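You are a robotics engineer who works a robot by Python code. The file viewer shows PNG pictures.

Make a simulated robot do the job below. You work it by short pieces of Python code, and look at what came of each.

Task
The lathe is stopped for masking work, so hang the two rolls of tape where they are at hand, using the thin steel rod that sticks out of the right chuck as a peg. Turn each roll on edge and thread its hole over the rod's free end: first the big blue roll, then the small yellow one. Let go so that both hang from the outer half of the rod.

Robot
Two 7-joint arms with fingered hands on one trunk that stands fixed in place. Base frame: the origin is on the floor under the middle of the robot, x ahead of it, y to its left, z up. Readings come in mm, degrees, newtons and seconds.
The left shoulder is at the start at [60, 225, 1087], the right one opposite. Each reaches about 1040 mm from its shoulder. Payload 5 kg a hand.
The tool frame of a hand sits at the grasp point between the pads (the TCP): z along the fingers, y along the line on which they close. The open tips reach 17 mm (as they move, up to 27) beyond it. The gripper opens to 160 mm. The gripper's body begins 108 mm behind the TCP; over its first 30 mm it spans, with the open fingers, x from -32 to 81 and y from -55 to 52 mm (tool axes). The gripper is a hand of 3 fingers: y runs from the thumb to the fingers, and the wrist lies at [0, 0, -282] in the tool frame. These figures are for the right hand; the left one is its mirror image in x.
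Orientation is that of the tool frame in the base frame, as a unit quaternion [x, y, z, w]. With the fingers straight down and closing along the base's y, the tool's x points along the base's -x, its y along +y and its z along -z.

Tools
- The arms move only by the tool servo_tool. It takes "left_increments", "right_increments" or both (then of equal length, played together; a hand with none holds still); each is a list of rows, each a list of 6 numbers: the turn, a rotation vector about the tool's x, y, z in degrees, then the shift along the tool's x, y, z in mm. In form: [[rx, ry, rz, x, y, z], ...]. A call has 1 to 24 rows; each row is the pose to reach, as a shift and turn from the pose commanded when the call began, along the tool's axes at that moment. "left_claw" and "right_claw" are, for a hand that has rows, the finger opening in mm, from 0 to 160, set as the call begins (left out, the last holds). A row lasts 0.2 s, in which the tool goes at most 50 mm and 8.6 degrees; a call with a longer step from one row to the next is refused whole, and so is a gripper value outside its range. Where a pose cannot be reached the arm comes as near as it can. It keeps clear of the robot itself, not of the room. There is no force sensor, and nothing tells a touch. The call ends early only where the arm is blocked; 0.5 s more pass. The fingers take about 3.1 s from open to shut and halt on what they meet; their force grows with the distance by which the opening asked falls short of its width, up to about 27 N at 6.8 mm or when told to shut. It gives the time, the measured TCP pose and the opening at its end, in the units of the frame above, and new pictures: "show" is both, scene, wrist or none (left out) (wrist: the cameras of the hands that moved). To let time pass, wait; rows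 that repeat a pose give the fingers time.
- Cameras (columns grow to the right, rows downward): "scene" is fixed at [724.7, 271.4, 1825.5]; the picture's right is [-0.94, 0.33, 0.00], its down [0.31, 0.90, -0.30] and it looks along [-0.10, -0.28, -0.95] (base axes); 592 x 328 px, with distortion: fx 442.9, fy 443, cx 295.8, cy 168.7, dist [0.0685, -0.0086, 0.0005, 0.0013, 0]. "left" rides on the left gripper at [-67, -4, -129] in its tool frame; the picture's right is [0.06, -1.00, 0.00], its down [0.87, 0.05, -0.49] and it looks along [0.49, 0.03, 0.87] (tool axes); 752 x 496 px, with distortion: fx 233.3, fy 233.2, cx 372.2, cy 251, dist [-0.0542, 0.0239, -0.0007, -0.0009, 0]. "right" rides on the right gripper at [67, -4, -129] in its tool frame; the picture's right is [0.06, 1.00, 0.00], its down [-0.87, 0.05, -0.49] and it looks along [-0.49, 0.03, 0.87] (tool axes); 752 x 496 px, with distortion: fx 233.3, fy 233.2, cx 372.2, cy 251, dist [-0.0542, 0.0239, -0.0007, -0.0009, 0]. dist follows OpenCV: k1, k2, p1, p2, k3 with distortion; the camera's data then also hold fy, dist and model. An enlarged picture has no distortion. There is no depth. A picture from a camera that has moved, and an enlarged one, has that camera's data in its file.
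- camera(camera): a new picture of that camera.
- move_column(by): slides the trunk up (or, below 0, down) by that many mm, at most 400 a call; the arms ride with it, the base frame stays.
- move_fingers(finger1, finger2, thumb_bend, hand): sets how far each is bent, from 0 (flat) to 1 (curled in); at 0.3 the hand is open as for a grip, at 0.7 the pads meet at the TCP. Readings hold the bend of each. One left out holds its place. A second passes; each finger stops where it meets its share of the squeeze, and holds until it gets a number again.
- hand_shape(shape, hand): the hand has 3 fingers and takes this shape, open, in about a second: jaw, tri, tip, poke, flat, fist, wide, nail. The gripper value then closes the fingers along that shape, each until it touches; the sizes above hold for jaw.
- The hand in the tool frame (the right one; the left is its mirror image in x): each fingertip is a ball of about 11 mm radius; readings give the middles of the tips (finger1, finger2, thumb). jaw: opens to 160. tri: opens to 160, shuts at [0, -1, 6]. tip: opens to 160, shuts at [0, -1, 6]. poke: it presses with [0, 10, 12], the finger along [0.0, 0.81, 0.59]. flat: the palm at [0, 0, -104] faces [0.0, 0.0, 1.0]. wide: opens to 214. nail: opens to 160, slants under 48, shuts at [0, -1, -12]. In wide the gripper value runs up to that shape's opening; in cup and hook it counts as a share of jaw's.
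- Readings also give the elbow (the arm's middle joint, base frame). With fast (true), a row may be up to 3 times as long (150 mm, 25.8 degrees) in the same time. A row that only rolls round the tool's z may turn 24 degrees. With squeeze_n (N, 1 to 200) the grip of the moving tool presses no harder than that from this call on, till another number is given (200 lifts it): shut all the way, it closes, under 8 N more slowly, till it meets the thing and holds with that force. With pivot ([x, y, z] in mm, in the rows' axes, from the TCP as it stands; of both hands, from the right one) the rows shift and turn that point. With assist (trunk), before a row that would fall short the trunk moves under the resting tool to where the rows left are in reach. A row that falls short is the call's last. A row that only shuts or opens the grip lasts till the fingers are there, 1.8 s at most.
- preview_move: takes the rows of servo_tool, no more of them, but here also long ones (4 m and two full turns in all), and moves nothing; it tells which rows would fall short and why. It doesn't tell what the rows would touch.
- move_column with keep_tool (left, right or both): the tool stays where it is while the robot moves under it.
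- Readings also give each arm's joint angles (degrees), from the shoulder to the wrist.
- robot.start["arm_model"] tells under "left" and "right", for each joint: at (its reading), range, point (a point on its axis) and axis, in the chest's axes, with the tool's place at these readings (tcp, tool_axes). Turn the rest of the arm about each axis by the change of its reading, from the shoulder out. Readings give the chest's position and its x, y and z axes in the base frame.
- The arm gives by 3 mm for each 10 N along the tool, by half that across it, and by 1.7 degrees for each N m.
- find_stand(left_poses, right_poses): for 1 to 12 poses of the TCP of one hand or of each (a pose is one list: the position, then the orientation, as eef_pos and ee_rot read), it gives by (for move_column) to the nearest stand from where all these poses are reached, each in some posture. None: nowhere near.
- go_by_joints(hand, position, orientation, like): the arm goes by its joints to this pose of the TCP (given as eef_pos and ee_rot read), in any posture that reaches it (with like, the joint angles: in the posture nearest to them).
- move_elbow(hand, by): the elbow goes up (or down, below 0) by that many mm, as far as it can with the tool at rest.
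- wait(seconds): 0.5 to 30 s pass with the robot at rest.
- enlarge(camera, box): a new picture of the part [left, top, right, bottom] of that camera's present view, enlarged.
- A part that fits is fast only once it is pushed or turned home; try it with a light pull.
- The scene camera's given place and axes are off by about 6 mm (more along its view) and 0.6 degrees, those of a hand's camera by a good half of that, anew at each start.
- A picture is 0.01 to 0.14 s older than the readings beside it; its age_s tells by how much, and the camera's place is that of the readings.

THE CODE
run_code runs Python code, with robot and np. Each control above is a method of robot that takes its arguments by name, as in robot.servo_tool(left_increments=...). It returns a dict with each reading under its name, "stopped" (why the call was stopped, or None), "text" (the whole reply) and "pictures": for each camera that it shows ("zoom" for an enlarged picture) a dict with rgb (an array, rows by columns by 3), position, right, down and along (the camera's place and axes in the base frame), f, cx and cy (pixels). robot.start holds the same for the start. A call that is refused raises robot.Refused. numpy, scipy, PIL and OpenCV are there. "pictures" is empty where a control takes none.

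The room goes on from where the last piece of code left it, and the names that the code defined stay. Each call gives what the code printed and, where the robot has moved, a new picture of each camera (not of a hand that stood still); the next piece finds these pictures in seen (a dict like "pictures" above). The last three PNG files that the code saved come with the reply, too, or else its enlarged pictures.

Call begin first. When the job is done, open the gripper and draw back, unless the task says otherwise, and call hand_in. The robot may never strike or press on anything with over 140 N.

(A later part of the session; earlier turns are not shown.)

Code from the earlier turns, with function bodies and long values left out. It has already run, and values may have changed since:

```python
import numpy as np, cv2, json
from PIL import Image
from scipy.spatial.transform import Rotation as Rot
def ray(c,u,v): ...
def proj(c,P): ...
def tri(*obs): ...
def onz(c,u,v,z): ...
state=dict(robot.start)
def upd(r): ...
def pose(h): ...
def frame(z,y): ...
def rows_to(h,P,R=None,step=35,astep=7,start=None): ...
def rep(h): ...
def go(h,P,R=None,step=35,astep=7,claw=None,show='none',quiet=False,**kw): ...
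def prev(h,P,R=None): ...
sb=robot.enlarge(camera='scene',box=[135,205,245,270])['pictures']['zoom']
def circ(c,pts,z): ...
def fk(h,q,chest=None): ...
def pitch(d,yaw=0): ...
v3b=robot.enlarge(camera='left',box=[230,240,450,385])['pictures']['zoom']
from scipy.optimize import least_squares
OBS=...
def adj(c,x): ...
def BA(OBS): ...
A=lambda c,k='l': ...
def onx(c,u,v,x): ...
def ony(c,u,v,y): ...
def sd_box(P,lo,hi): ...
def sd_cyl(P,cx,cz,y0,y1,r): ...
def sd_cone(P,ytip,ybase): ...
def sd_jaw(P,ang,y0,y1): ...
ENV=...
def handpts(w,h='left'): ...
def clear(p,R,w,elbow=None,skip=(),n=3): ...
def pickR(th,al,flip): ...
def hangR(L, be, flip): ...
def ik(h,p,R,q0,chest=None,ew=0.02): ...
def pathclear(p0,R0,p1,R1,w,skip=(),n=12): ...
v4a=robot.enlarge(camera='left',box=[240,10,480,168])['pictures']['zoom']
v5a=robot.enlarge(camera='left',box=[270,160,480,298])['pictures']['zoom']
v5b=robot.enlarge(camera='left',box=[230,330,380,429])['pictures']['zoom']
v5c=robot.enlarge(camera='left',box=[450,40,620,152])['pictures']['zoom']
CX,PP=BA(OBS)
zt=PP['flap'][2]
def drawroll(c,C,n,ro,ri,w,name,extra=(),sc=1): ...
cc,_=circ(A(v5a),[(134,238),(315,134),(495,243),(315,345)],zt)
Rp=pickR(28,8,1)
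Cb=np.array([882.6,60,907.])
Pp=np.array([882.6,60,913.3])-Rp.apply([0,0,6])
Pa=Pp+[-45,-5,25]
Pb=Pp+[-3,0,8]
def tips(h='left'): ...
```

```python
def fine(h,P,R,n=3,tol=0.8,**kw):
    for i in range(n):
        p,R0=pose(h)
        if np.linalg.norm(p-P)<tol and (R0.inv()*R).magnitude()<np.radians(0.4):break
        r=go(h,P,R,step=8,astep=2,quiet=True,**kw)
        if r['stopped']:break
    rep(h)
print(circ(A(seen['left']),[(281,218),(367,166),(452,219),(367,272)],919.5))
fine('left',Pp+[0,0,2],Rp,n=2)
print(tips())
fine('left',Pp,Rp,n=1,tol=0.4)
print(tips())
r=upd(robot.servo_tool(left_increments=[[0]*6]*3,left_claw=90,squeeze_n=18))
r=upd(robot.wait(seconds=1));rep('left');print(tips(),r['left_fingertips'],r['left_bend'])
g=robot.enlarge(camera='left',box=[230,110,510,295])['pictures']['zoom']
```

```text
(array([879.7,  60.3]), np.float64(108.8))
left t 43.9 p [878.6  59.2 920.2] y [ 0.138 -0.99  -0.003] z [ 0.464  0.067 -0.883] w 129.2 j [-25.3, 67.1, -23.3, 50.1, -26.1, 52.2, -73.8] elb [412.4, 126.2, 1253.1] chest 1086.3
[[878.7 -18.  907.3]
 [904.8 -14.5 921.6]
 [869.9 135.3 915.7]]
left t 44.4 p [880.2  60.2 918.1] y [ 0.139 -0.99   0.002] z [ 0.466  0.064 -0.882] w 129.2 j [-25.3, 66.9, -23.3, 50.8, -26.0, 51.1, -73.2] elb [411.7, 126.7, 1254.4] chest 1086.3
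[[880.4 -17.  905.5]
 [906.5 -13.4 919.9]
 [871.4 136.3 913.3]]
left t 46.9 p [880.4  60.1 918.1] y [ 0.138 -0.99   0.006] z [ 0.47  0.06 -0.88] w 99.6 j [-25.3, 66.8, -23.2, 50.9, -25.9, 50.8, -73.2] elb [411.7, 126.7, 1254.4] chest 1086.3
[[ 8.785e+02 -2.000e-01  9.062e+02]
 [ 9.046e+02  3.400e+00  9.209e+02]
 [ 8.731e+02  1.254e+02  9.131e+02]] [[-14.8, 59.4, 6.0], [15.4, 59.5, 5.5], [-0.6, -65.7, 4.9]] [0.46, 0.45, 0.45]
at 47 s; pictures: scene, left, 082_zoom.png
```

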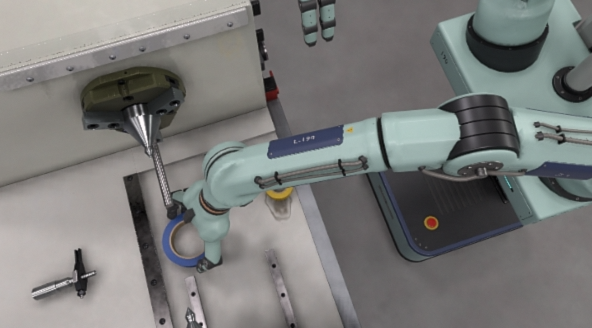

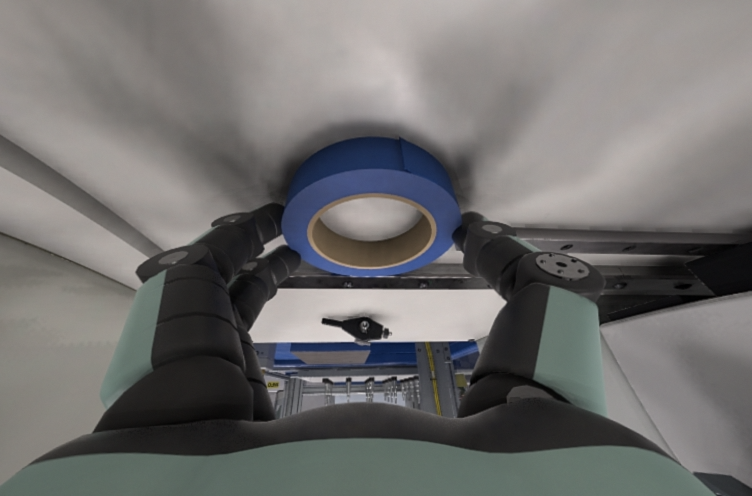

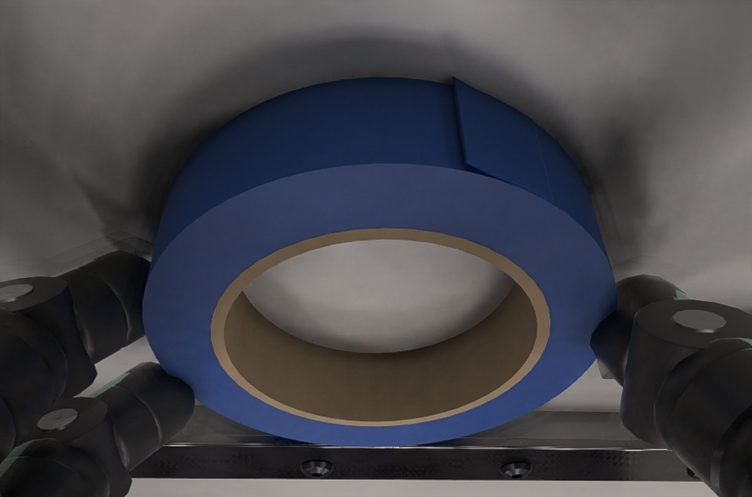

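```python
p,R=pose('left')
r=go('left',p+[-8,0,14],R,step=4,astep=2)
robot.wait(seconds=1)
g2=robot.enlarge(camera='left',box=[230,110,510,295])['pictures']['zoom']
print(state['left_fingertips'])
def ringpts(c,col='blue'):
    hsv=cv2.cvtColor(cv2.GaussianBlur(c['rgb'],(3,3),0),cv2.COLOR_RGB2HSV)
    if col=='blue':m=(hsv[...,0]>100)&(hsv[...,0]<125)&(hsv[...,1]>90)
    else:m=(hsv[...,0]>19)&(hsv[...,0]<34)&(hsv[...,1]>160)
    m=cv2.morphologyEx(m.astype(np.uint8),cv2.MORPH_OPEN,np.ones((3,3)))
    cs,hi=cv2.findContours(m,cv2.RETR_CCOMP,cv2.CHAIN_APPROX_NONE)
    ar=[cv2.contourArea(x) for x in cs];o=int(np.argmax(ar))
    ch=[i for i in range(len(cs)) if hi[0][i][3]==o]
    inner=cs[max(ch,key=lambda i:ar[i])][:,0].astype(float) if ch else np.zeros((0,2))
    return cs[o][:,0].astype(float),inner
def circpts(C,n,r,N=180):
    e1=np.cross(n,[1,0.3,0.2]);e1/=np.linalg.norm(e1);e2=np.cross(n,e1);t=np.linspace(0,2*np.pi,N,endpoint=False)[:,None]
    return C+r*(np.cos(t)*e1+np.sin(t)*e2)
def sdpoly(poly,pts):
    poly=poly.astype(np.float32).reshape(-1,1,2)
    return np.array([cv2.pointPolygonTest(poly,(float(u),float(v)),True) for u,v in pts])
def fitroll(c,C0,n0,dims,col='blue',free=False):
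    outer,inner=ringpts(c,col);outer=outer[::10];inner=inner[::8];n0=np.array(n0,float);C0=np.array(C0,float)
    e1=np.cross(n0,[1,0.3,0.2]);e1/=np.linalg.norm(e1);e2=np.cross(n0,e1)
    def un(x):
        n=n0+x[3]/50*e1+x[4]/50*e2;n/=np.linalg.norm(n)
        return C0+x[:3],n,(dims[0],dims[1]+(x[5] if free else 0),dims[2]+(x[6] if free else 0))
    def res(x):
        C,n,(ro,rc,w)=un(x);s=-np.sign((C-c['position'])@n)
        h=cv2.convexHull(np.r_[proj(c,circpts(C-n*w/2,n,ro)),proj(c,circpts(C+n*w/2,n,ro))].astype(np.float32))
        return np.r_[sdpoly(h,outer)-0.5,sdpoly(proj(c,circpts(C+s*n*w/2,n,rc)),inner)+0.5]
    x=np.zeros(7 if free else 5)
    for fs in(8,1.):
        s=least_squares(lambda y:res(y-100),x+100,loss='cauchy',f_scale=fs,diff_step=3e-4);x=s.x-100
    C,n,d=un(x);return C,n,d,np.median(np.abs(s.fun))
for nm,c_ in(('v3b',v3b),('v5a',v5a),('g',g),('g2',g2)):
    C,n,d,e=fitroll(A(c_),Cb+([-8,0,14] if nm=='g2' else 0),[0,0,-1],(55,40.5,25),free=True);print(nm,C.round(1),n.round(3),np.round(d,1),e)
p,R=pose('left');print(R.inv().apply(C-p),R.inv().apply(n))
drawroll(A(g2),C,n,55,d[1],d[2],'t.png')
```

```text
left t 48.4 p [870.9  60.4 933. ] y [ 0.137 -0.991  0.004] z [ 0.47   0.062 -0.88 ] w 94.6 j [-26.5, 64.7, -23.5, 53.5, -26.2, 50.8, -72.8] elb [406.5, 127.2, 1272.5] chest 1086.3
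[[-14.9, 61.3, 6.6], [14.4, 51.9, 7.2], [0.1, -62.6, 4.7]]
v3b [881.   60.  909.3] [ 0.015 -0.005 -1.   ] [55.  40.8 24.5] 0.3146082402544953
v5a [880.8  59.4 908.7] [ 0.005 -0.007 -1.   ] [55.  40.7 24.6] 0.27903009504528475
g [882.   62.4 906.4] [-0.002 -0.005 -1.   ] [55.  40.6 24.5] 0.34834679005931324
g2 [872.2  59.7 918.9] [-0.132  0.023 -0.991] [55.  40.7 24.8] 0.31819063312526685
[-5.62063848  0.83349381 12.94349682] [-0.58193136 -0.04415847  0.81203813]
at 49 s; pictures: scene, left, t.png
```

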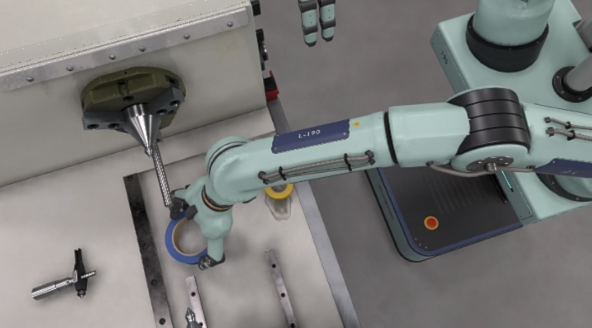

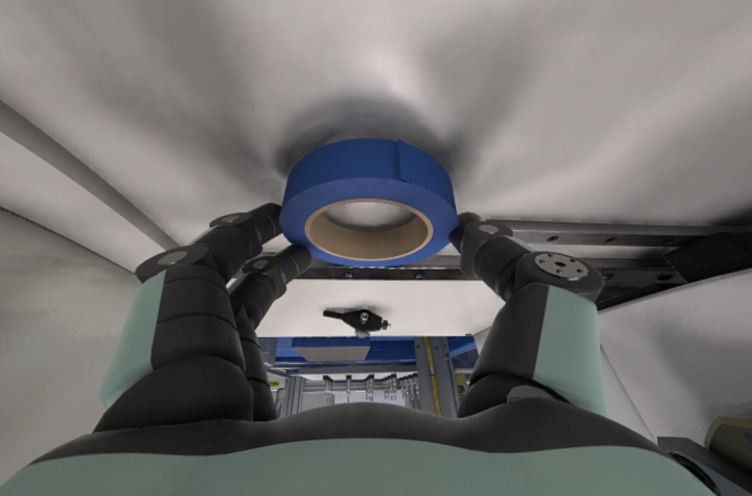

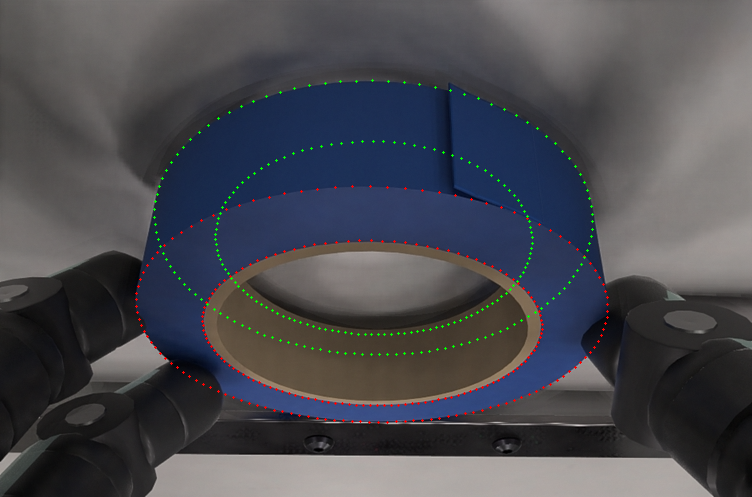

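```python
BD=(55,40.7,24.6)
def inhand(C0,n0,dims=BD,col='blue',box=[230,110,510,295],draw=False,ri=37.6):
    z=robot.enlarge(camera='left',box=box)['pictures']['zoom'];p,R=pose('left')
    C,n,d,e=fitroll(A(z),p+R.apply(C0),R.apply(n0),dims,col)
    Ct,nt=R.inv().apply(C-p),R.inv().apply(n)
    T=np.array(state['left_fingertips'])-Ct;ax=T@nt;rad=np.linalg.norm(T-np.outer(ax,nt),axis=1)
    print('world',C.round(1),n.round(3),'tool',Ct.round(1),nt.round(3),'theta',round(np.degrees(np.arccos(nt[2])),1),'e',round(e,2),'tips ax',ax.round(1),'rad',rad.round(1))
    if draw:drawroll(A(z),C,n,dims[0],ri,dims[2],'t.png',extra=[PP['rodtip']])
    return Ct,nt,z
Ct,nt=R.inv().apply(C-p),R.inv().apply(n)
for i in range(2):
    r=upd(robot.wait(seconds=2));print(r['left_fingertips'],r['left_bend'])
    Ct,nt,z=inhand(Ct,nt)
```

```text
[[-14.9, 61.3, 6.6], [14.4, 51.9, 7.2], [0.1, -62.6, 4.7]] [0.45, 0.49, 0.46]
world [872.1  59.6 919.2] [-0.134  0.023 -0.991] tool [-6.5  1.  12.8] [-0.584 -0.045  0.811] theta 35.8 e 0.41 tips ax [ -2.9 -19.1  -7.6] rad [61.2 52.  64. ]
[[-14.9, 61.3, 6.6], [14.4, 51.9, 7.2], [0.1, -62.6, 4.7]] [0.45, 0.49, 0.46]
world [872.   59.7 919.1] [-0.134  0.023 -0.991] tool [-6.6  0.9 12.9] [-0.584 -0.045  0.81 ] theta 35.9 e 0.46 tips ax [ -3.  -19.2  -7.7] rad [61.2 52.  64. ]
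at 53 s; pictures: scene, 089_zoom.png, 091_zoom.png
```

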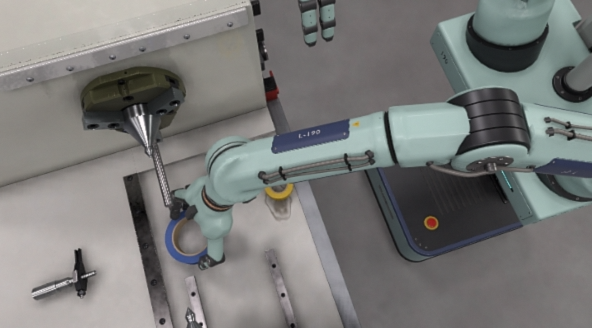

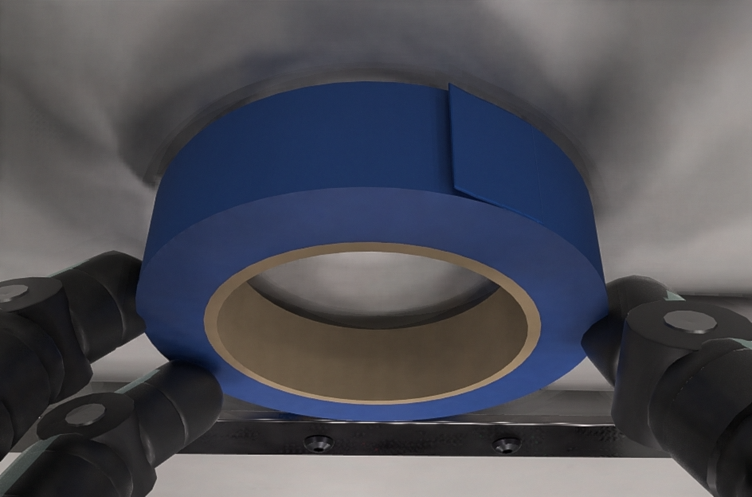

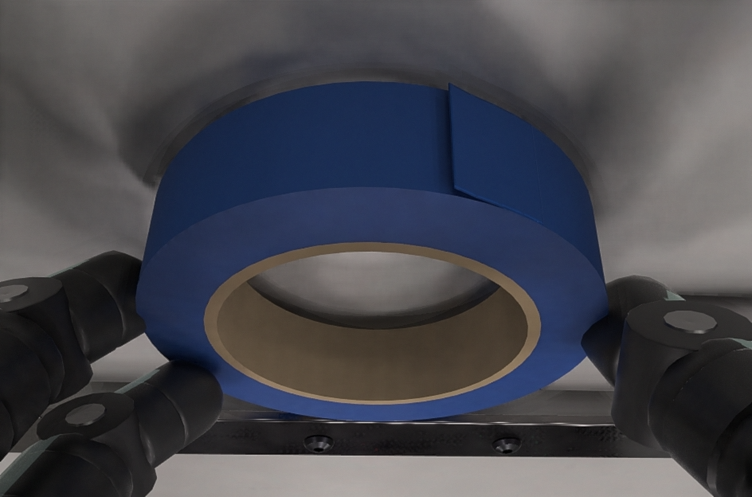

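```python
def rollclear(p,R,Ct,nt,dims,skip=()):
    C=p+R.apply(Ct);n=R.apply(nt)
    P=np.concatenate([circpts(C+n*dims[2]/2*s,n,r_,72) for s in(-1,0,1) for r_ in(dims[0],dims[1]-3)])
    return sorted((round(float(f(P).min()),1),k) for k,f in ENV.items() if k not in skip)[:2]
def check(p1,R1,w,dims=None,skip=(),n=7,start=None):
    p0,R0=start or pose('left');rv=(R0.inv()*R1).as_rotvec()
    for t in np.linspace(0,1,n):
        p=p0+(np.array(p1)-p0)*t;R=R0*Rot.from_rotvec(rv*t)
        print(round(t,2),clear(p,R,w,skip=skip,n=2),rollclear(p,R,Ct,nt,dims,skip) if dims else '')
def slerp(R0,R1,t):return R0*Rot.from_rotvec((R0.inv()*R1).as_rotvec()*t)
ENV['yellow']=lambda P:sd_box(P,[640,-22,890],[706,42,914])
Rh=hangR(42,0,1)
p,R=pose('left')
Q1=np.array([790,65,975.]);Q2=np.array([785,75,1030.]);Rm=slerp(R,Rh,0.5)
check(Q1,R,105,BD);check(Q2,Rm,105,BD,start=(Q1,R));check([800,70,1050],Rh,105,BD,start=(Q2,Rm))
r=go('left',Q1,R,step=12,astep=3)
Ct,nt,z=inhand(Ct,nt)
prev('left',Q2,Rm)
r=go('left',Q2,Rm,step=12,astep=3)
Ct,nt,z=inhand(Ct,nt)
print(clear(*pose('left'),105,np.array(state['left_elbow'])))
```

```text
0.0 [(16, 'bed', 9), (20, 'rod', 29)] [(5.5, 'bed'), (21.8, 'rail')]
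0.17 [(23, 'bed', 9), (31, 'rod', 8)] [(12.4, 'bed'), (26.8, 'rail')]
0.33 [(30, 'bed', 9), (38, 'rod', 8)] [(19.3, 'bed'), (34.5, 'rail')]
0.5 [(37, 'bed', 9), (45, 'rod', 7)] [(26.2, 'bed'), (44.2, 'rail')]
0.67 [(44, 'bed', 9), (53, 'rod', 6)] [(33.1, 'bed'), (51.2, 'rail2')]
0.83 [(51, 'bed', 9), (59, 'rail2', 18)] [(40.0, 'bed'), (49.4, 'rail2')]
1.0 [(57, 'rail2', 18), (58, 'bed', 9)] [(46.9, 'bed'), (50.3, 'rail2')]
0.0 [(57, 'rail2', 18), (58, 'bed', 9)] [(46.9, 'bed'), (50.3, 'rail2')]
0.17 [(58, 'rail2', 18), (63, 'rod', 3)] [(53.0, 'rail2'), (55.4, 'bed')]
0.33 [(57, 'rod', 3), (59, 'rail2', 18)] [(56.5, 'rail2'), (60.1, 'bed')]
0.5 [(53, 'rod', 0), (60, 'rail2', 18)] [(59.0, 'rod'), (60.9, 'rail2')]
0.67 [(49, 'rod', 0), (62, 'rail2', 18)] [(50.6, 'rod'), (66.4, 'rail2')]
0.83 [(49, 'rod', 0), (65, 'rail2', 18)] [(45.7, 'rod'), (72.9, 'rail2')]
1.0 [(53, 'rod', 0), (68, 'rail2', 21)] [(43.0, 'rod'), (80.1, 'bed')]
0.0 [(53, 'rod', 0), (68, 'rail2', 21)] [(43.0, 'rod'), (80.1, 'bed')]
0.17 [(55, 'lwall', 35), (55, 'rod', 0)] [(37.6, 'rod'), (81.2, 'bed')]
0.33 [(40, 'lwall', 35), (46, 'handle', 35)] [(32.2, 'rod'), (83.3, 'bed')]
0.5 [(28, 'lwall', 35), (34, 'handle', 35)] [(28.5, 'rod'), (86.3, 'bed')]
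0.67 [(20, 'lwall', 35), (26, 'handle', 35)] [(26.5, 'rod'), (90.4, 'bed')]
0.83 [(16, 'lwall', 35), (22, 'handle', 35)] [(25.8, 'rod'), (95.4, 'bed')]
1.0 [(16, 'lwall', 35), (22, 'handle', 35)] [(25.5, 'rod'), (101.1, 'rcone')]
left t 56.0 p [790.7  64.4 975.6] y [ 0.148 -0.989  0.   ] z [ 0.466  0.07  -0.882] w 94.6 j [-35.4, 50.9, -27.1, 77.0, -27.9, 42.7, -64.7] elb [343.2, 133.6, 1359.7] chest 1086.3
world [790.3  65.4 960.6] [-0.14   0.025 -0.99 ] tool [-7.3 -1.1 13.1] [-0.585 -0.046  0.81 ] theta 35.9 e 0.34 tips ax [ -3.7 -19.9  -8.3] rad [63. 54. 62.]
every row is in reach
left fingertips at the last pose, as now bent (base frame): [[784.0, 21.0, 1063.0], [806.0, 42.0, 1067.0], [780.0, 116.0, 982.0]]
left t 59.7 p [ 784.7   75.2 1028.2] y [ 0.112 -0.698  0.707] z [ 0.588 -0.528 -0.613] w 94.5 j [12.0, 37.4, 23.4, 94.6, 2.7, 14.0, -82.4] elb [329.6, 364.3, 1352.1] chest 1086.3
world [ 788.1   63.6 1019.2] [-0.008 -0.679 -0.734] tool [-6.   2.1 13.7] [-0.593 -0.047  0.804] theta 36.5 e 0.43 tips ax [ -3.2 -19.7  -7.8] rad [60.2 50.5 65.2]
[(38, 'handle', 39), (50, 'lwall', 37), (53, 'rod', 0)]
at 60 s; pictures: scene, left, 094_zoom.png, 097_zoom.png
```

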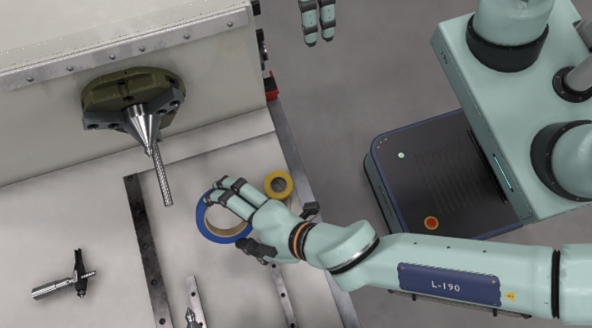

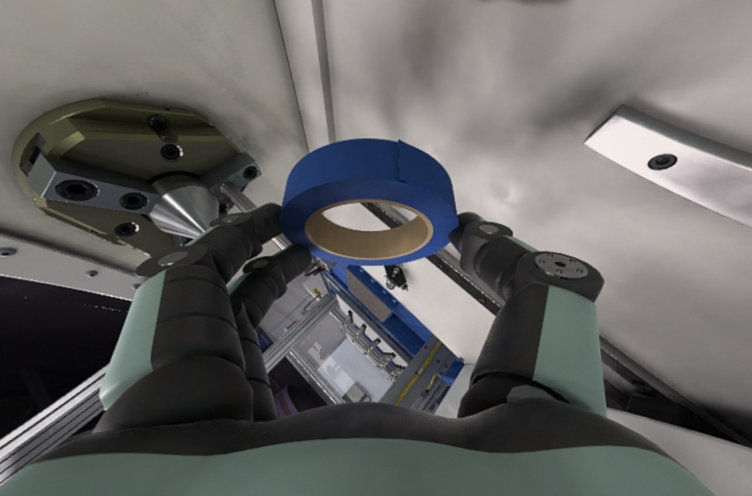

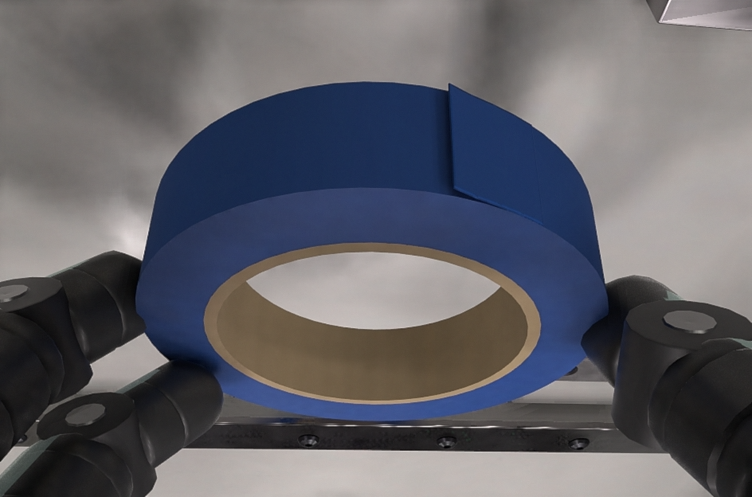

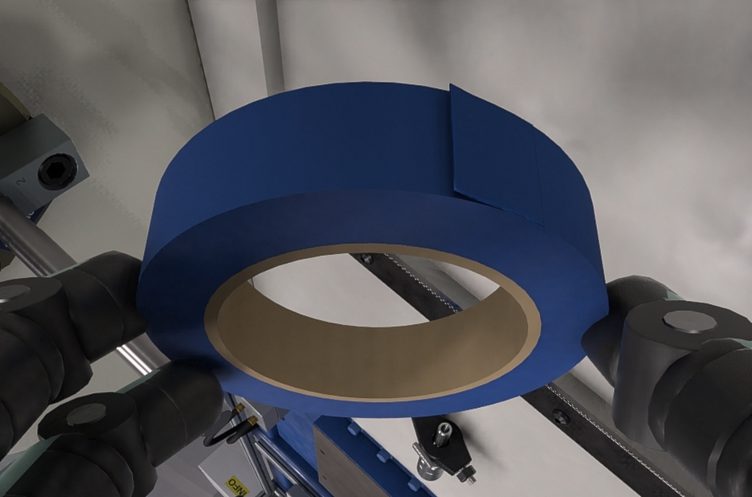

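```python
def settle(s=0.5):return upd(robot.wait(seconds=s))
r=upd(robot.move_elbow(hand='left',by=60));print(r['text'][:300]);settle();rep('left')
print(clear(*pose('left'),105,np.array(state['left_elbow'])))
Rh=hangR(48,0,1)
p,R=pose('left')
Q3=np.array([805,62,1040.]);Rm2=slerp(R,Rh,0.5)
check(Q3,Rm2,105,BD,n=4);check([825,62,1045],Rh,105,BD,start=(Q3,Rm2),n=4)
prev('left',Q3,Rm2)
```

```text
t: 61.9
left_eef_pos: [784.8, 75.1, 1028.3]
left_ee_rot: [0.882, 0.169, 0.266, 0.351]
left_gripper_width: 94.2
left_shape: jaw
left_bend: [0.45, 0.49, 0.46]
left_fingertips: [[-14.9, 61.3, 6.6], [14.4, 51.9, 7.2], [0.1, -62.6, 4.7]]
left_joint angles: [-13.1, 36.0, -12.8, 94.6, 58.6, 26.5, -132.6]
l
left t 62.4 p [ 784.7   75.2 1027.9] y [ 0.113 -0.697  0.708] z [ 0.59  -0.526 -0.613] w 94.2 j [-13.1, 36.0, -12.7, 94.6, 58.6, 26.4, -132.6] elb [319.2, 280.1, 1390.1] chest 1086.2
[(53, 'rod', 0), (63, 'handle', 38), (66, 'rail2', 21)]
0.0 [(53, 'rod', 0), (66, 'rail2', 21)] [(42.8, 'rod'), (78.5, 'bed')]
0.33 [(51, 'rod', 0), (61, 'lwall', 35)] [(32.6, 'rod'), (80.5, 'bed')]
0.67 [(50, 'rod', 0), (52, 'lwall', 35)] [(21.1, 'rod'), (83.4, 'bed')]
1.0 [(48, 'lwall', 35), (50, 'rod', 0)] [(11.2, 'rod'), (82.6, 'rcone')]
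0.0 [(48, 'lwall', 35), (50, 'rod', 0)] [(11.2, 'rod'), (82.6, 'rcone')]
0.33 [(43, 'lwall', 35), (49, 'handle', 35)] [(9.6, 'rod'), (82.6, 'rcone')]
0.67 [(42, 'lwall', 35), (48, 'handle', 35)] [(13.9, 'rod'), (85.0, 'rcone')]
1.0 [(45, 'lwall', 35), (50, 'bed', 24)] [(16.7, 'rod'), (89.5, 'rcone')]
every row is in reach
left fingertips at the last pose, as now bent (base frame): [[803.0, 25.0, 1093.0], [824.0, 48.0, 1091.0], [804.0, 82.0, 982.0]]
at 62 s; pictures: scene
```

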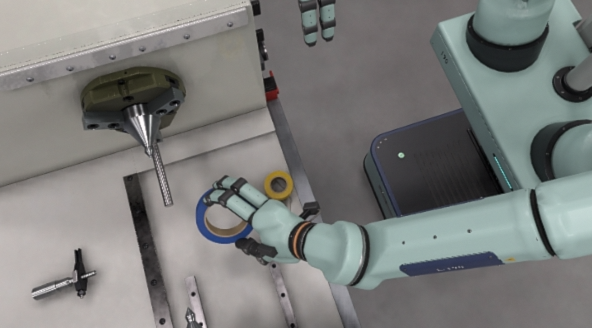

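```python
def ik_el(h,p,R,q0,ey,chest=None):
    def res(q):
        pp,RR,pts,_=fk(h,q,chest);return np.r_[pp-p,(R.inv()*RR).as_rotvec()*300,(pts[3][1]-ey)*0.3]
    s=least_squares(res,q0);return s.x,np.linalg.norm(s.fun[:6]),fk(h,s.x,chest)[2][3]
q=np.array(state['left_joint angles'])
for nm,P_,R_ in(('Q3',Q3,Rm2),('a',[825,62,1045],Rh),('b',[872,62,1045],Rh),('c',[872,-10,1030],hangR(38,0,1))):
    for ey in(150,220,280,340):
        qq,e,el=ik_el('left',np.array(P_),R_,q,ey);print(nm,ey,qq.round(),round(e,1),el.round(),clear(np.array(P_),R_,105,el,skip=('rod',),n=2))
        if ey==280:qn=qq
    q=qn
```

```text
Q3 150 [ -34.   53.  -53.   98.   98.   73. -163.] 0.0 [ 353.  150. 1352.] [(48, 'lwall', 35), (54, 'handle', 35)]
Q3 220 [ -23.   45.  -35.   98.   97.   59. -165.] 0.0 [ 349.  220. 1367.] [(48, 'lwall', 35), (54, 'handle', 35)]
Q3 280 [ -11.   41.  -16.   98.   96.   47. -167.] 0.0 [ 347.  280. 1364.] [(45, 'handle', 38), (46, 'lwall', 36)]
Q3 340 [   4.   40.    5.   98.   95.   34. -169.] 0.0 [ 346.  340. 1346.] [(28, 'handle', 38), (38, 'lwall', 37)]
a 150 [ -28.   60.  -49.   97.  111.   94. -171.] 0.0 [ 392.  150. 1302.] [(45, 'lwall', 35), (50, 'bed', 24)]
a 220 [ -18.   53.  -31.   97.  108.   82. -176.] 0.0 [ 390.  220. 1318.] [(45, 'lwall', 35), (50, 'bed', 24)]
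a 280 [  -6.   49.  -15.   97.  107.   72. -180.] 0.0 [ 387.  280. 1315.] [(41, 'handle', 38), (43, 'lwall', 36)]
a 340 [   7.   48.    4.   97.  106.   61. -184.] 0.0 [ 383.  340. 1298.] [(22, 'handle', 39), (32, 'lwall', 37)]
b 150 [ -26.   65.  -49.   86.  114.   89. -163.] 0.0 [ 409.  150. 1273.] [(45, 'lwall', 35), (50, 'bed', 24)]
b 220 [ -15.   57.  -30.   86.  109.   77. -169.] 0.0 [ 407.  220. 1290.] [(45, 'lwall', 35), (50, 'bed', 24)]
b 280 [  -4.   54.  -12.   86.  105.   67. -173.] 0.0 [ 404.  280. 1288.] [(35, 'handle', 40), (35, 'lwall', 38)]
b 340 [   8.   53.    8.   86.  103.   55. -176.] 0.0 [ 401.  340. 1268.] [(8, 'handle', 40), (18, 'lwall', 38)]
c 150 [ -23.   68.  -43.   76.  106.   88. -161.] 0.0 [ 422.  150. 1245.] [(18, 'rcone', 9), (35, 'bed', 24)]
c 220 [ -12.   62.  -22.   76.   99.   75. -164.] 0.0 [ 425.  220. 1257.] [(18, 'rcone', 9), (35, 'bed', 24)]
c 280 [  -1.   60.   -2.   76.   93.   62. -166.] 0.0 [ 425.  280. 1247.] [(18, 'rcone', 9), (35, 'bed', 24)]
c 340 [  12.   61.   20.   76.   85.   48. -165.] 0.0 [ 424.  340. 1215.] [(12, 'handle', 41), (18, 'rcone', 9)]
at 62 s; pictures: none, as the robot has not moved
```

```python
for dz in(-100,-180,-250):
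    ch=np.array(state['chest position'])+[0,0,dz];q=np.array(state['left_joint angles'])
    for nm,P_,R_ in(('now',*pose('left')),('Q3',Q3,Rm2),('a',[825,62,1045],Rh),('b',[872,62,1045],Rh),('c',[872,-10,1030],hangR(38,0,1))):
        for ey in(200,280):
            qq,e,el=ik_el('left',np.array(P_),R_,q,ey,ch);print(dz,nm,ey,qq.round(),round(e,1),el.round(),clear(np.array(P_),R_,105,el,skip=('rod',),n=1))
        q=qq
```

```text
-100 now 200 [ -38.   37.  -46.   88.   55.   48. -126.] 0.0 [ 285.  200. 1320.] [(66, 'rail2', 21)]
-100 now 280 [ -17.   30.  -14.   88.   33.   33. -107.] 0.0 [ 287.  280. 1315.] [(66, 'handle', 37)]
-100 Q3 200 [ -34.   40.  -47.   94.   88.   59. -149.] 0.0 [ 307.  200. 1304.] [(48, 'lwall', 35)]
-100 Q3 280 [ -16.   33.  -18.   94.   83.   42. -147.] 0.0 [ 304.  280. 1302.] [(46, 'lwall', 36)]
-100 a 200 [ -28.   46.  -42.   97.  107.   78. -163.] 0.0 [ 345.  200. 1270.] [(45, 'lwall', 35)]
-100 a 280 [ -11.   40.  -17.   97.  106.   64. -168.] 0.0 [ 341.  280. 1269.] [(43, 'lwall', 36)]
-100 b 200 [ -24.   51.  -40.   86.  107.   74. -157.] 0.0 [ 371.  200. 1241.] [(45, 'lwall', 35)]
-100 b 280 [  -8.   45.  -14.   86.  103.   59. -161.] 0.0 [ 367.  280. 1241.] [(37, 'handle', 39)]
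-100 c 200 [ -20.   55.  -31.   77.   99.   74. -153.] 0.0 [ 393.  200. 1211.] [(18, 'rcone', 9)]
-100 c 280 [  -4.   51.   -3.   77.   91.   57. -155.] 0.0 [ 395.  280. 1202.] [(18, 'rcone', 9)]
-180 now 200 [ -41.   35.  -50.   79.   43.   55. -114.] 0.0 [ 267.  200. 1251.] [(66, 'rail2', 21)]
-180 now 280 [-19.  28. -14.  79.  18.  43. -94.] 0.0 [ 270.  280. 1246.] [(66, 'handle', 37)]
-180 Q3 200 [ -39.   37.  -51.   88.   79.   58. -134.] 0.0 [ 280.  200. 1243.] [(48, 'lwall', 35)]
-180 Q3 280 [ -20.   29.  -20.   88.   69.   41. -128.] 0.0 [ 277.  280. 1241.] [(47, 'handle', 37)]
-180 a 200 [ -33.   41.  -46.   94.  105.   71. -152.] 0.0 [ 311.  200. 1221.] [(45, 'lwall', 35)]
-180 a 280 [ -16.   34.  -19.   94.  103.   56. -156.] 0.0 [ 307.  280. 1220.] [(44, 'handle', 37)]
-180 b 200 [ -28.   46.  -43.   82.  104.   68. -146.] 0.0 [ 343.  200. 1192.] [(45, 'lwall', 35)]
-180 b 280 [ -11.   39.  -14.   82.   99.   53. -149.] 0.0 [ 340.  280. 1191.] [(38, 'lwall', 37)]
-180 c 200 [ -24.   50.  -34.   74.   95.   70. -143.] 0.0 [ 369.  200. 1163.] [(18, 'rcone', 9)]
-180 c 280 [  -6.   46.   -3.   74.   86.   52. -143.] 0.0 [ 372.  280. 1154.] [(18, 'rcone', 9)]
-250 now 200 [ -42.   35.  -52.   69.   34.   64. -106.] 0.0 [ 264.  200. 1183.] [(66, 'rail2', 21)]
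-250 now 280 [-19.  27. -10.  69.   6.  53. -87.] 0.0 [ 268.  280. 1177.] [(66, 'handle', 37)]
-250 Q3 200 [ -42.   35.  -55.   80.   70.   59. -122.] 0.0 [ 265.  200. 1182.] [(48, 'lwall', 35)]
-250 Q3 280 [ -22.   27.  -20.   80.   55.   42. -112.] 0.0 [ 263.  280. 1180.] [(47, 'lwall', 36)]
-250 a 200 [ -38.   38.  -51.   89.  100.   66. -141.] 0.0 [ 286.  200. 1169.] [(45, 'lwall', 35)]
-250 a 280 [ -19.   30.  -20.   89.   97.   50. -144.] 0.0 [ 283.  280. 1167.] [(44, 'lwall', 36)]
-250 b 200 [ -31.   43.  -47.   77.   99.   64. -134.] 0.0 [ 324.  200. 1140.] [(45, 'lwall', 35)]
-250 b 280 [ -13.   36.  -14.   77.   92.   48. -136.] 0.0 [ 321.  280. 1138.] [(38, 'lwall', 37)]
-250 c 200 [ -26.   47.  -37.   68.   91.   67. -132.] 0.0 [ 353.  200. 1112.] [(18, 'rcone', 9)]
-250 c 280 [  -8.   43.   -1.   68.   78.   49. -130.] 0.0 [ 357.  280. 1102.] [(18, 'rcone', 9)]
at 62 s; pictures: none, as the robot has not moved
```

```python
r=go('right',[450,-240,1230],step=25)
r=upd(robot.move_column(by=-180,keep_tool='left'));print(r['stopped']);settle();rep('left');rep('right')
print(clear(*pose('left'),105,np.array(state['left_elbow'])))
Q3=np.array([795,66,1040.])
r=go('left',Q3,Rm2,step=12,astep=3);settle();rep('left')
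print(clear(*pose('left'),105,np.array(state['left_elbow'])))
Ct,nt,z=inhand(Ct,nt)
```

```text
right t 63.7 p [ 450.8 -239.7 1228.7] y [0.002 1.    0.   ] z [ 0.002 -0.    -1.   ] w 159.9 j [-6.7, 2.5, 12.4, 93.3, -55.3, 110.7, -106.0] elb [115.0, -349.1, 1467.5] chest 1086.2
None
left t 67.4 p [ 784.3   73.8 1029.7] y [ 0.113 -0.697  0.708] z [ 0.59  -0.526 -0.613] w 94.3 j [-30.7, 29.9, -31.4, 79.4, 30.5, 47.3, -104.4] elb [270.3, 244.5, 1253.1] chest 909.4
right t 67.4 p [ 452.  -239.3 1049.4] y [-0.     1.     0.002] z [ 0.002  0.002 -1.   ] w 159.9 j [-5.4, 2.7, 13.8, 93.0, -55.5, 111.0, -106.0] elb [117.4, -347.8, 1285.9] chest 909.4
[(54, 'rod', 0), (68, 'rail2', 21), (73, 'lwall', 36)]
left t 70.1 p [ 794.8   67.5 1039.6] y [ 0.074 -0.371  0.926] z [ 0.678 -0.662 -0.319] w 94.3 j [-14.5, 26.8, -13.2, 90.4, 68.6, 38.1, -129.4] elb [268.2, 298.5, 1243.8] chest 909.4
left t 70.6 p [ 794.9   68.4 1038.5] y [ 0.074 -0.371  0.926] z [ 0.678 -0.662 -0.319] w 94.2 j [-14.5, 26.7, -13.1, 90.7, 68.8, 38.0, -129.6] elb [270.4, 298.6, 1241.9] chest 909.4
[(40, 'handle', 37), (41, 'lwall', 35), (53, 'rail2', 24)]
world [ 799.1   54.7 1033.2] [ 0.105 -0.9   -0.422] tool [-6.9  0.5 13.6] [-0.595 -0.049  0.802] theta 36.7 e 0.46 tips ax [ -3.9 -20.4  -8.2] rad [61.6 52.2 63.6]
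at 71 s; pictures: scene, right, left, 108_zoom.png
```

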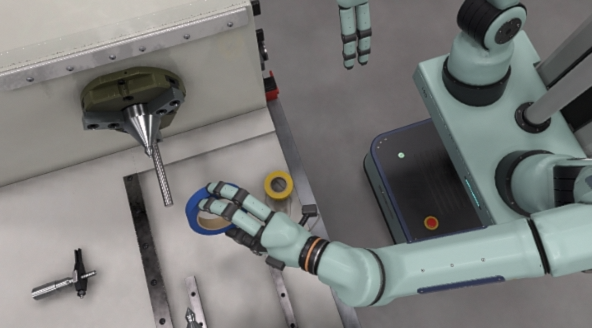

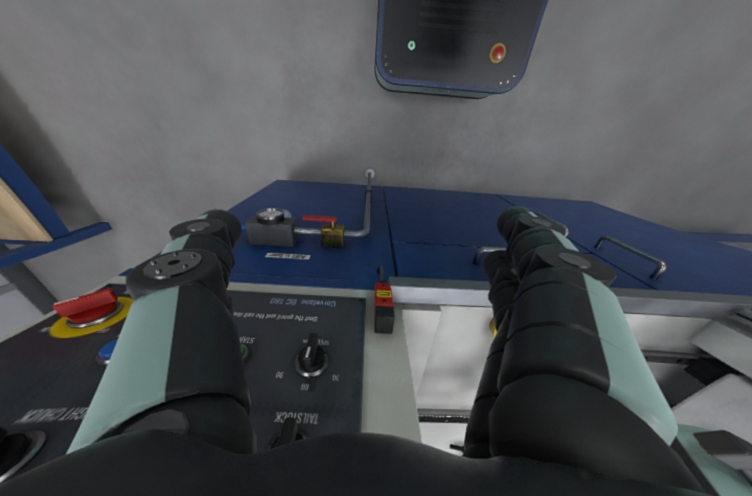

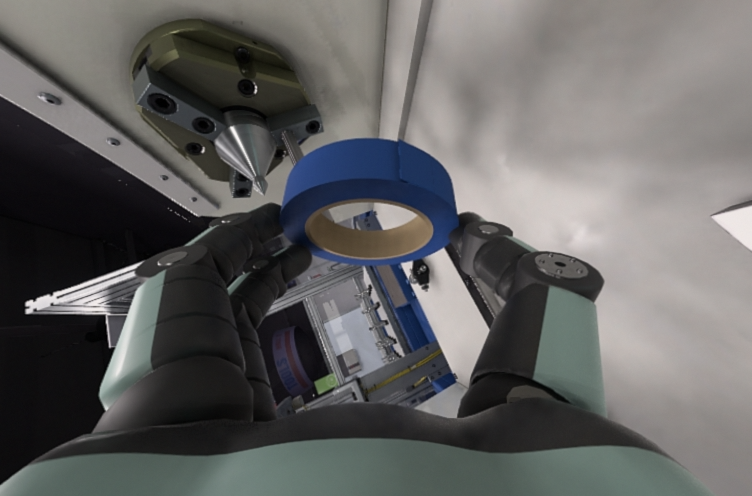

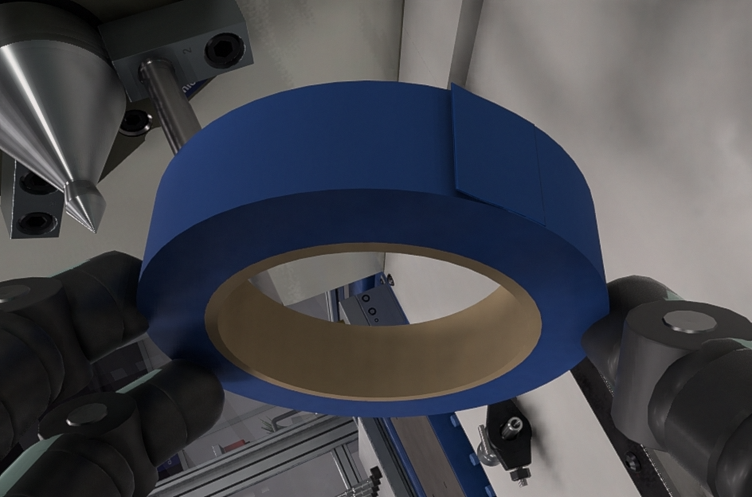

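```python
def now(w=105,skip=()):
    print('  clear',clear(*pose('left'),w,np.array(state['left_elbow']),skip=skip))
def sgo(P,R,step=12,astep=3,w=105,**kw):
    r=go('left',P,R,step=step,astep=astep,quiet=True,**kw);settle();rep('left');now(w);return r
def tcp_for(C,R):return np.array(C,float)-R.apply(Ct)
print(Rh.apply(nt),tcp_for([877,50,1048],Rh))
sgo([812,64,1045],Rh)
if state['left_elbow'][1]>305:
    r=upd(robot.move_elbow(hand='left',by=40));settle();rep('left');now()
Ct,nt,z=inhand(Ct,nt)
check(tcp_for([877,50,1048],Rh),Rh,105,BD,n=6)
```

```text
[ 0.19788173 -0.9789939  -0.04913016] [ 871.47811966   64.24415359 1047.47506915]
left t 73.1 p [ 812.8   61.7 1045.6] y [-0.004 -0.002  1.   ] z [ 0.747 -0.665  0.002] w 94.9 j [-6.5, 31.0, -5.6, 97.0, 103.9, 50.7, -160.8] elb [302.3, 315.1, 1218.5] chest 909.4
  clear [(40, 'handle', 37), (44, 'lwall', 36), (51, 'bed', 24)]
left t 74.6 p [ 812.7   61.7 1045.7] y [-0.004 -0.002  1.   ] z [ 0.747 -0.665  0.002] w 94.8 j [-14.9, 31.9, -17.2, 97.0, 103.9, 56.0, -159.0] elb [298.3, 287.3, 1225.2] chest 908.9
  clear [(46, 'handle', 37), (47, 'lwall', 35), (51, 'bed', 24)]
world [ 818.8   47.5 1046.7] [ 0.214 -0.976 -0.043] tool [-6.6  1.  14. ] [-0.587 -0.042  0.808] theta 36.1 e 0.5 tips ax [ -3.6 -21.2  -6.8] rad [61.2 51.7 64.5]
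0.0 [(47, 'lwall', 35), (51, 'bed', 24)] [(19.7, 'rod'), (92.5, 'rcone')]
0.2 [(46, 'lwall', 35), (51, 'bed', 24)] [(16.9, 'rod'), (89.7, 'rcone')]
0.4 [(45, 'lwall', 35), (52, 'bed', 24)] [(16.2, 'rod'), (87.4, 'rcone')]
0.6 [(45, 'lwall', 35), (47, 'rod', 9)] [(17.3, 'rod'), (85.3, 'rcone')]
0.8 [(42, 'rod', 9), (44, 'lwall', 35)] [(20.4, 'rod'), (83.6, 'rcone')]
1.0 [(39, 'rod', 9), (43, 'lwall', 35)] [(19.4, 'rod'), (82.1, 'rcone')]
at 75 s; pictures: scene, left, 114_zoom.png
```

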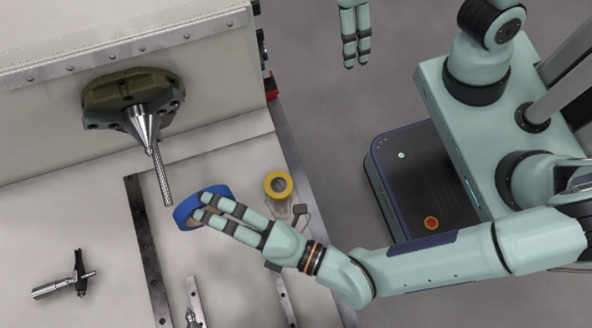

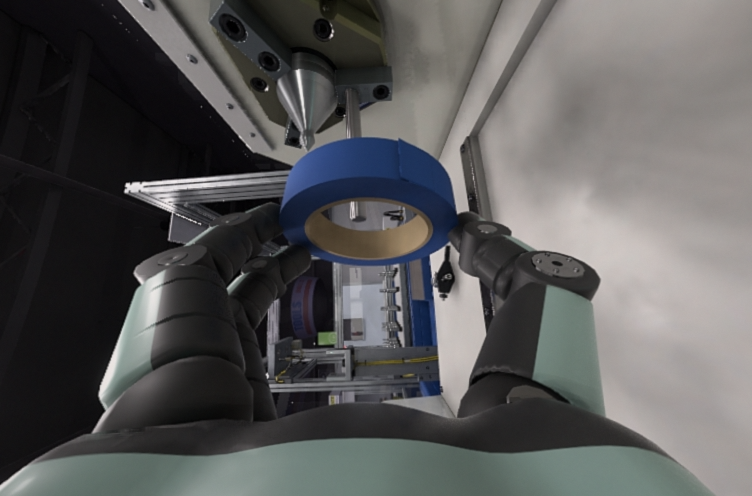

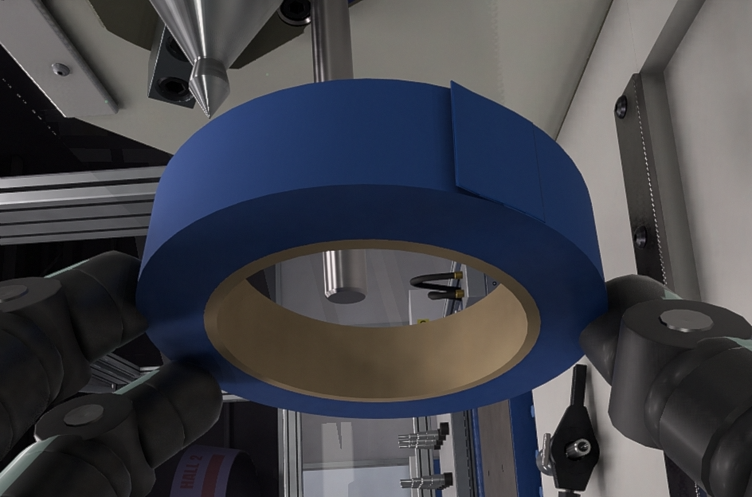

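```python
print(proj(A(z),PP['rodtip']),proj(A(z),PP['rcone']))
OBS['rodtip'].append(('l',z,345,297));OBS['rcone'].append(('l',z,210,118))
import io,contextlib
with contextlib.redirect_stdout(io.StringIO()): CX,PP=BA(OBS)
print(CX['l'].round(2),PP['rodtip'].round(1),PP['rcone'].round(1))
Ct,nt,z=inhand(Ct,nt)
RX,RZ=PP['rodtip'][0],PP['rodtip'][2]
sgo(tcp_for([RX,49,RZ-10],Rh),Rh,step=10)
Ct,nt,z=inhand(Ct,nt,draw=True)
s_=robot.enlarge(camera='scene',box=[110,140,290,260])['pictures']['zoom']
p,R=pose('left');drawroll(A(s_,'s'),p+R.apply(Ct),R.apply(nt),55,37.6,24.6,'t2.png',extra=[PP['rodtip']])
```

```text
[[343.94338825 296.68325834]] [[206.94233637 117.46370321]]
[ 1.78  1.54 -1.32 -0.25  0.11 -0.1 ] [ 877.6   25.6 1059.1] [ 876.7  -49.7 1109. ]
world [ 818.8   47.5 1046.8] [ 0.213 -0.976 -0.043] tool [-6.6  1.1 14. ] [-0.588 -0.042  0.808] theta 36.1 e 0.57 tips ax [ -3.6 -21.2  -6.8] rad [61.2 51.7 64.6]
left t 76.8 p [ 871.7   64.5 1047.1] y [0.003 0.004 1.   ] z [ 0.743 -0.669  0.001] w 94.8 j [-12.9, 39.5, -17.2, 82.9, 99.1, 54.5, -149.0] elb [339.3, 271.7, 1195.6] chest 908.9
  clear [(38, 'lwall', 37), (40, 'rod', 9), (41, 'handle', 38)]
world [ 877.    48.9 1047.9] [ 0.207 -0.978 -0.038] tool [-8.   0.8 14.4] [-0.588 -0.042  0.808] theta 36.1 e 0.46 tips ax [ -4.8 -22.4  -8. ] rad [61.2 52.1 64.4]
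at 77 s; pictures: scene, left, t.png, t2.png
```

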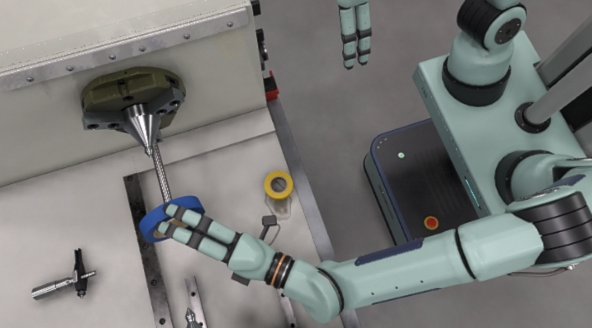

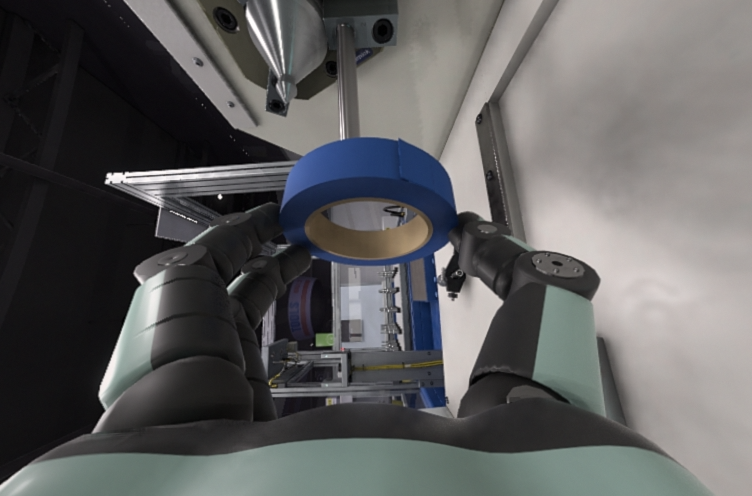

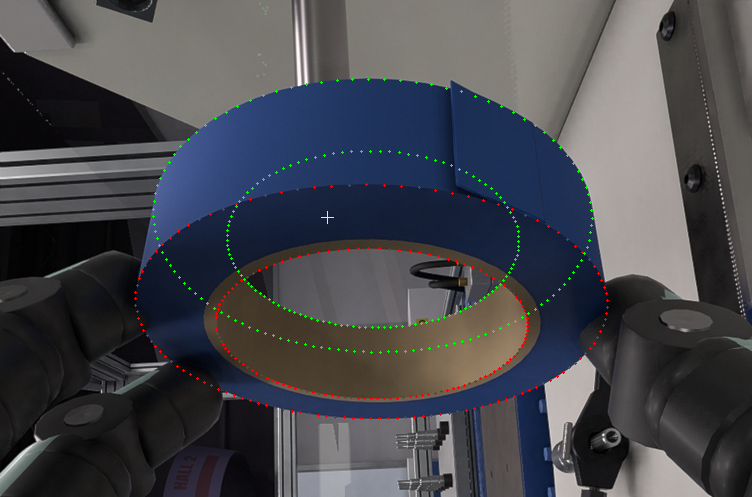

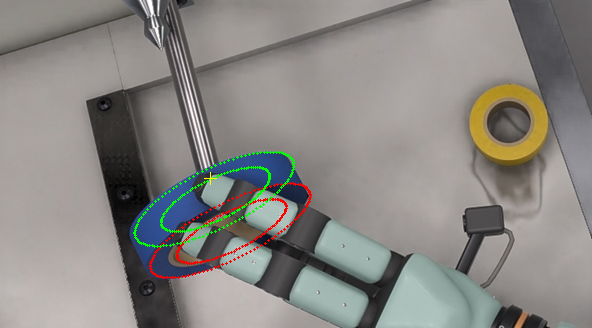

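```python
def align(R,n_t,n_w):
    a=R.apply(n_t);b=np.array(n_w,float);b/=np.linalg.norm(b);v=np.cross(a,b);s=np.linalg.norm(v)
    return Rot.from_rotvec(v/s*np.arctan2(s,a@b))*R
ENV['rod']=lambda P:sd_cyl(P,RX,RZ,-120,26,7.5)
Ct=np.array([-7.3,0.9,14.1])
Rh1=align(Rh,nt,[0.12,-1,0]);Rh2=align(Rh,nt,[0,-1,0])
T1=tcp_for([RX,5,RZ-14],Rh1);T2=tcp_for([RX,-24,RZ-24],Rh2);T3=tcp_for([RX,-24,RZ-29.5],Rh2)
check(T1,Rh1,90,BD,n=4);check(T2,Rh2,90,BD,n=4,start=(T1,Rh1));check(T3,Rh2,90,BD,n=2,start=(T2,Rh2))
print(Rh2.apply(np.array(state['left_fingertips']))+T3)
sgo(T1,Rh1,step=7,astep=2)
_,_,z=inhand(Ct,nt)
sgo(T2,Rh2,step=6,astep=2)
Ct2,nt2,z=inhand(Ct,nt,draw=True)
```

```text
0.0 [(34, 'rod', 9), (43, 'lwall', 35)] [(19.9, 'rod'), (81.9, 'rcone')]
0.33 [(27, 'rod', 9), (51, 'lwall', 35)] [(17.6, 'rod'), (68.4, 'rcone')]
0.67 [(25, 'rod', 9), (54, 'bed', 24)] [(16.9, 'rod'), (54.9, 'rcone')]
1.0 [(23, 'rod', 0), (47, 'rcone', 9)] [(16.1, 'rod'), (41.3, 'rcone')]
0.0 [(23, 'rod', 0), (47, 'rcone', 9)] [(16.1, 'rod'), (41.3, 'rcone')]
0.33 [(20, 'rod', 0), (38, 'rcone', 9)] [(12.8, 'rod'), (32.6, 'rcone')]
0.67 [(17, 'rod', 0), (30, 'rcone', 9)] [(9.5, 'rod'), (24.3, 'rcone')]
1.0 [(14, 'rod', 9), (23, 'rcone', 9)] [(6.2, 'rod'), (18.2, 'rcone')]
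0.0 [(14, 'rod', 9), (23, 'rcone', 9)] [(6.2, 'rod'), (18.2, 'rcone')]
1.0 [(9, 'rod', 9), (25, 'rcone', 9)] [(0.7, 'rod'), (22.5, 'rcone')]
[[ 867.31108277  -19.86595207 1089.94700479]
 [ 890.65125883   -2.26725006 1079.8945489 ]
 [ 878.68450983  -16.68512041  965.15126181]]
left t 79.1 p [ 873.4   19.5 1041.8] y [-0.001  0.033  0.999] z [ 0.682 -0.731  0.025] w 94.8 j [-13.2, 43.2, -15.2, 78.7, 96.1, 57.1, -146.8] elb [356.1, 261.2, 1177.5] chest 908.9
  clear [(29, 'rod', 0), (45, 'rcone', 9), (46, 'bed', 24)]
world [ 877.9    4.4 1045.1] [ 0.122 -0.993 -0.009] tool [-7.1  2.8 14.2] [-0.587 -0.042  0.809] theta 36.0 e 0.42 tips ax [ -4.  -21.6  -7.2] rad [59.4 50.  66.4]
left t 80.9 p [ 874.1   -6.9 1035.3] y [0.007 0.048 0.999] z [ 0.586 -0.81   0.035] w 94.8 j [-11.8, 47.9, -14.2, 71.4, 87.5, 62.9, -141.6] elb [377.0, 254.9, 1153.9] chest 908.9
  clear [(22, 'rcone', 9), (23, 'rod', 0), (39, 'bed', 24)]
world [ 876.9  -24.1 1037.4] [ 0.001 -1.     0.003] tool [-7.8  1.3 15.6] [-0.584 -0.045  0.81 ] theta 35.9 e 1.53 tips ax [ -5.9 -23.4  -8.6] rad [60.8 51.3 64.9]
at 81 s; pictures: scene, left, t.png
```

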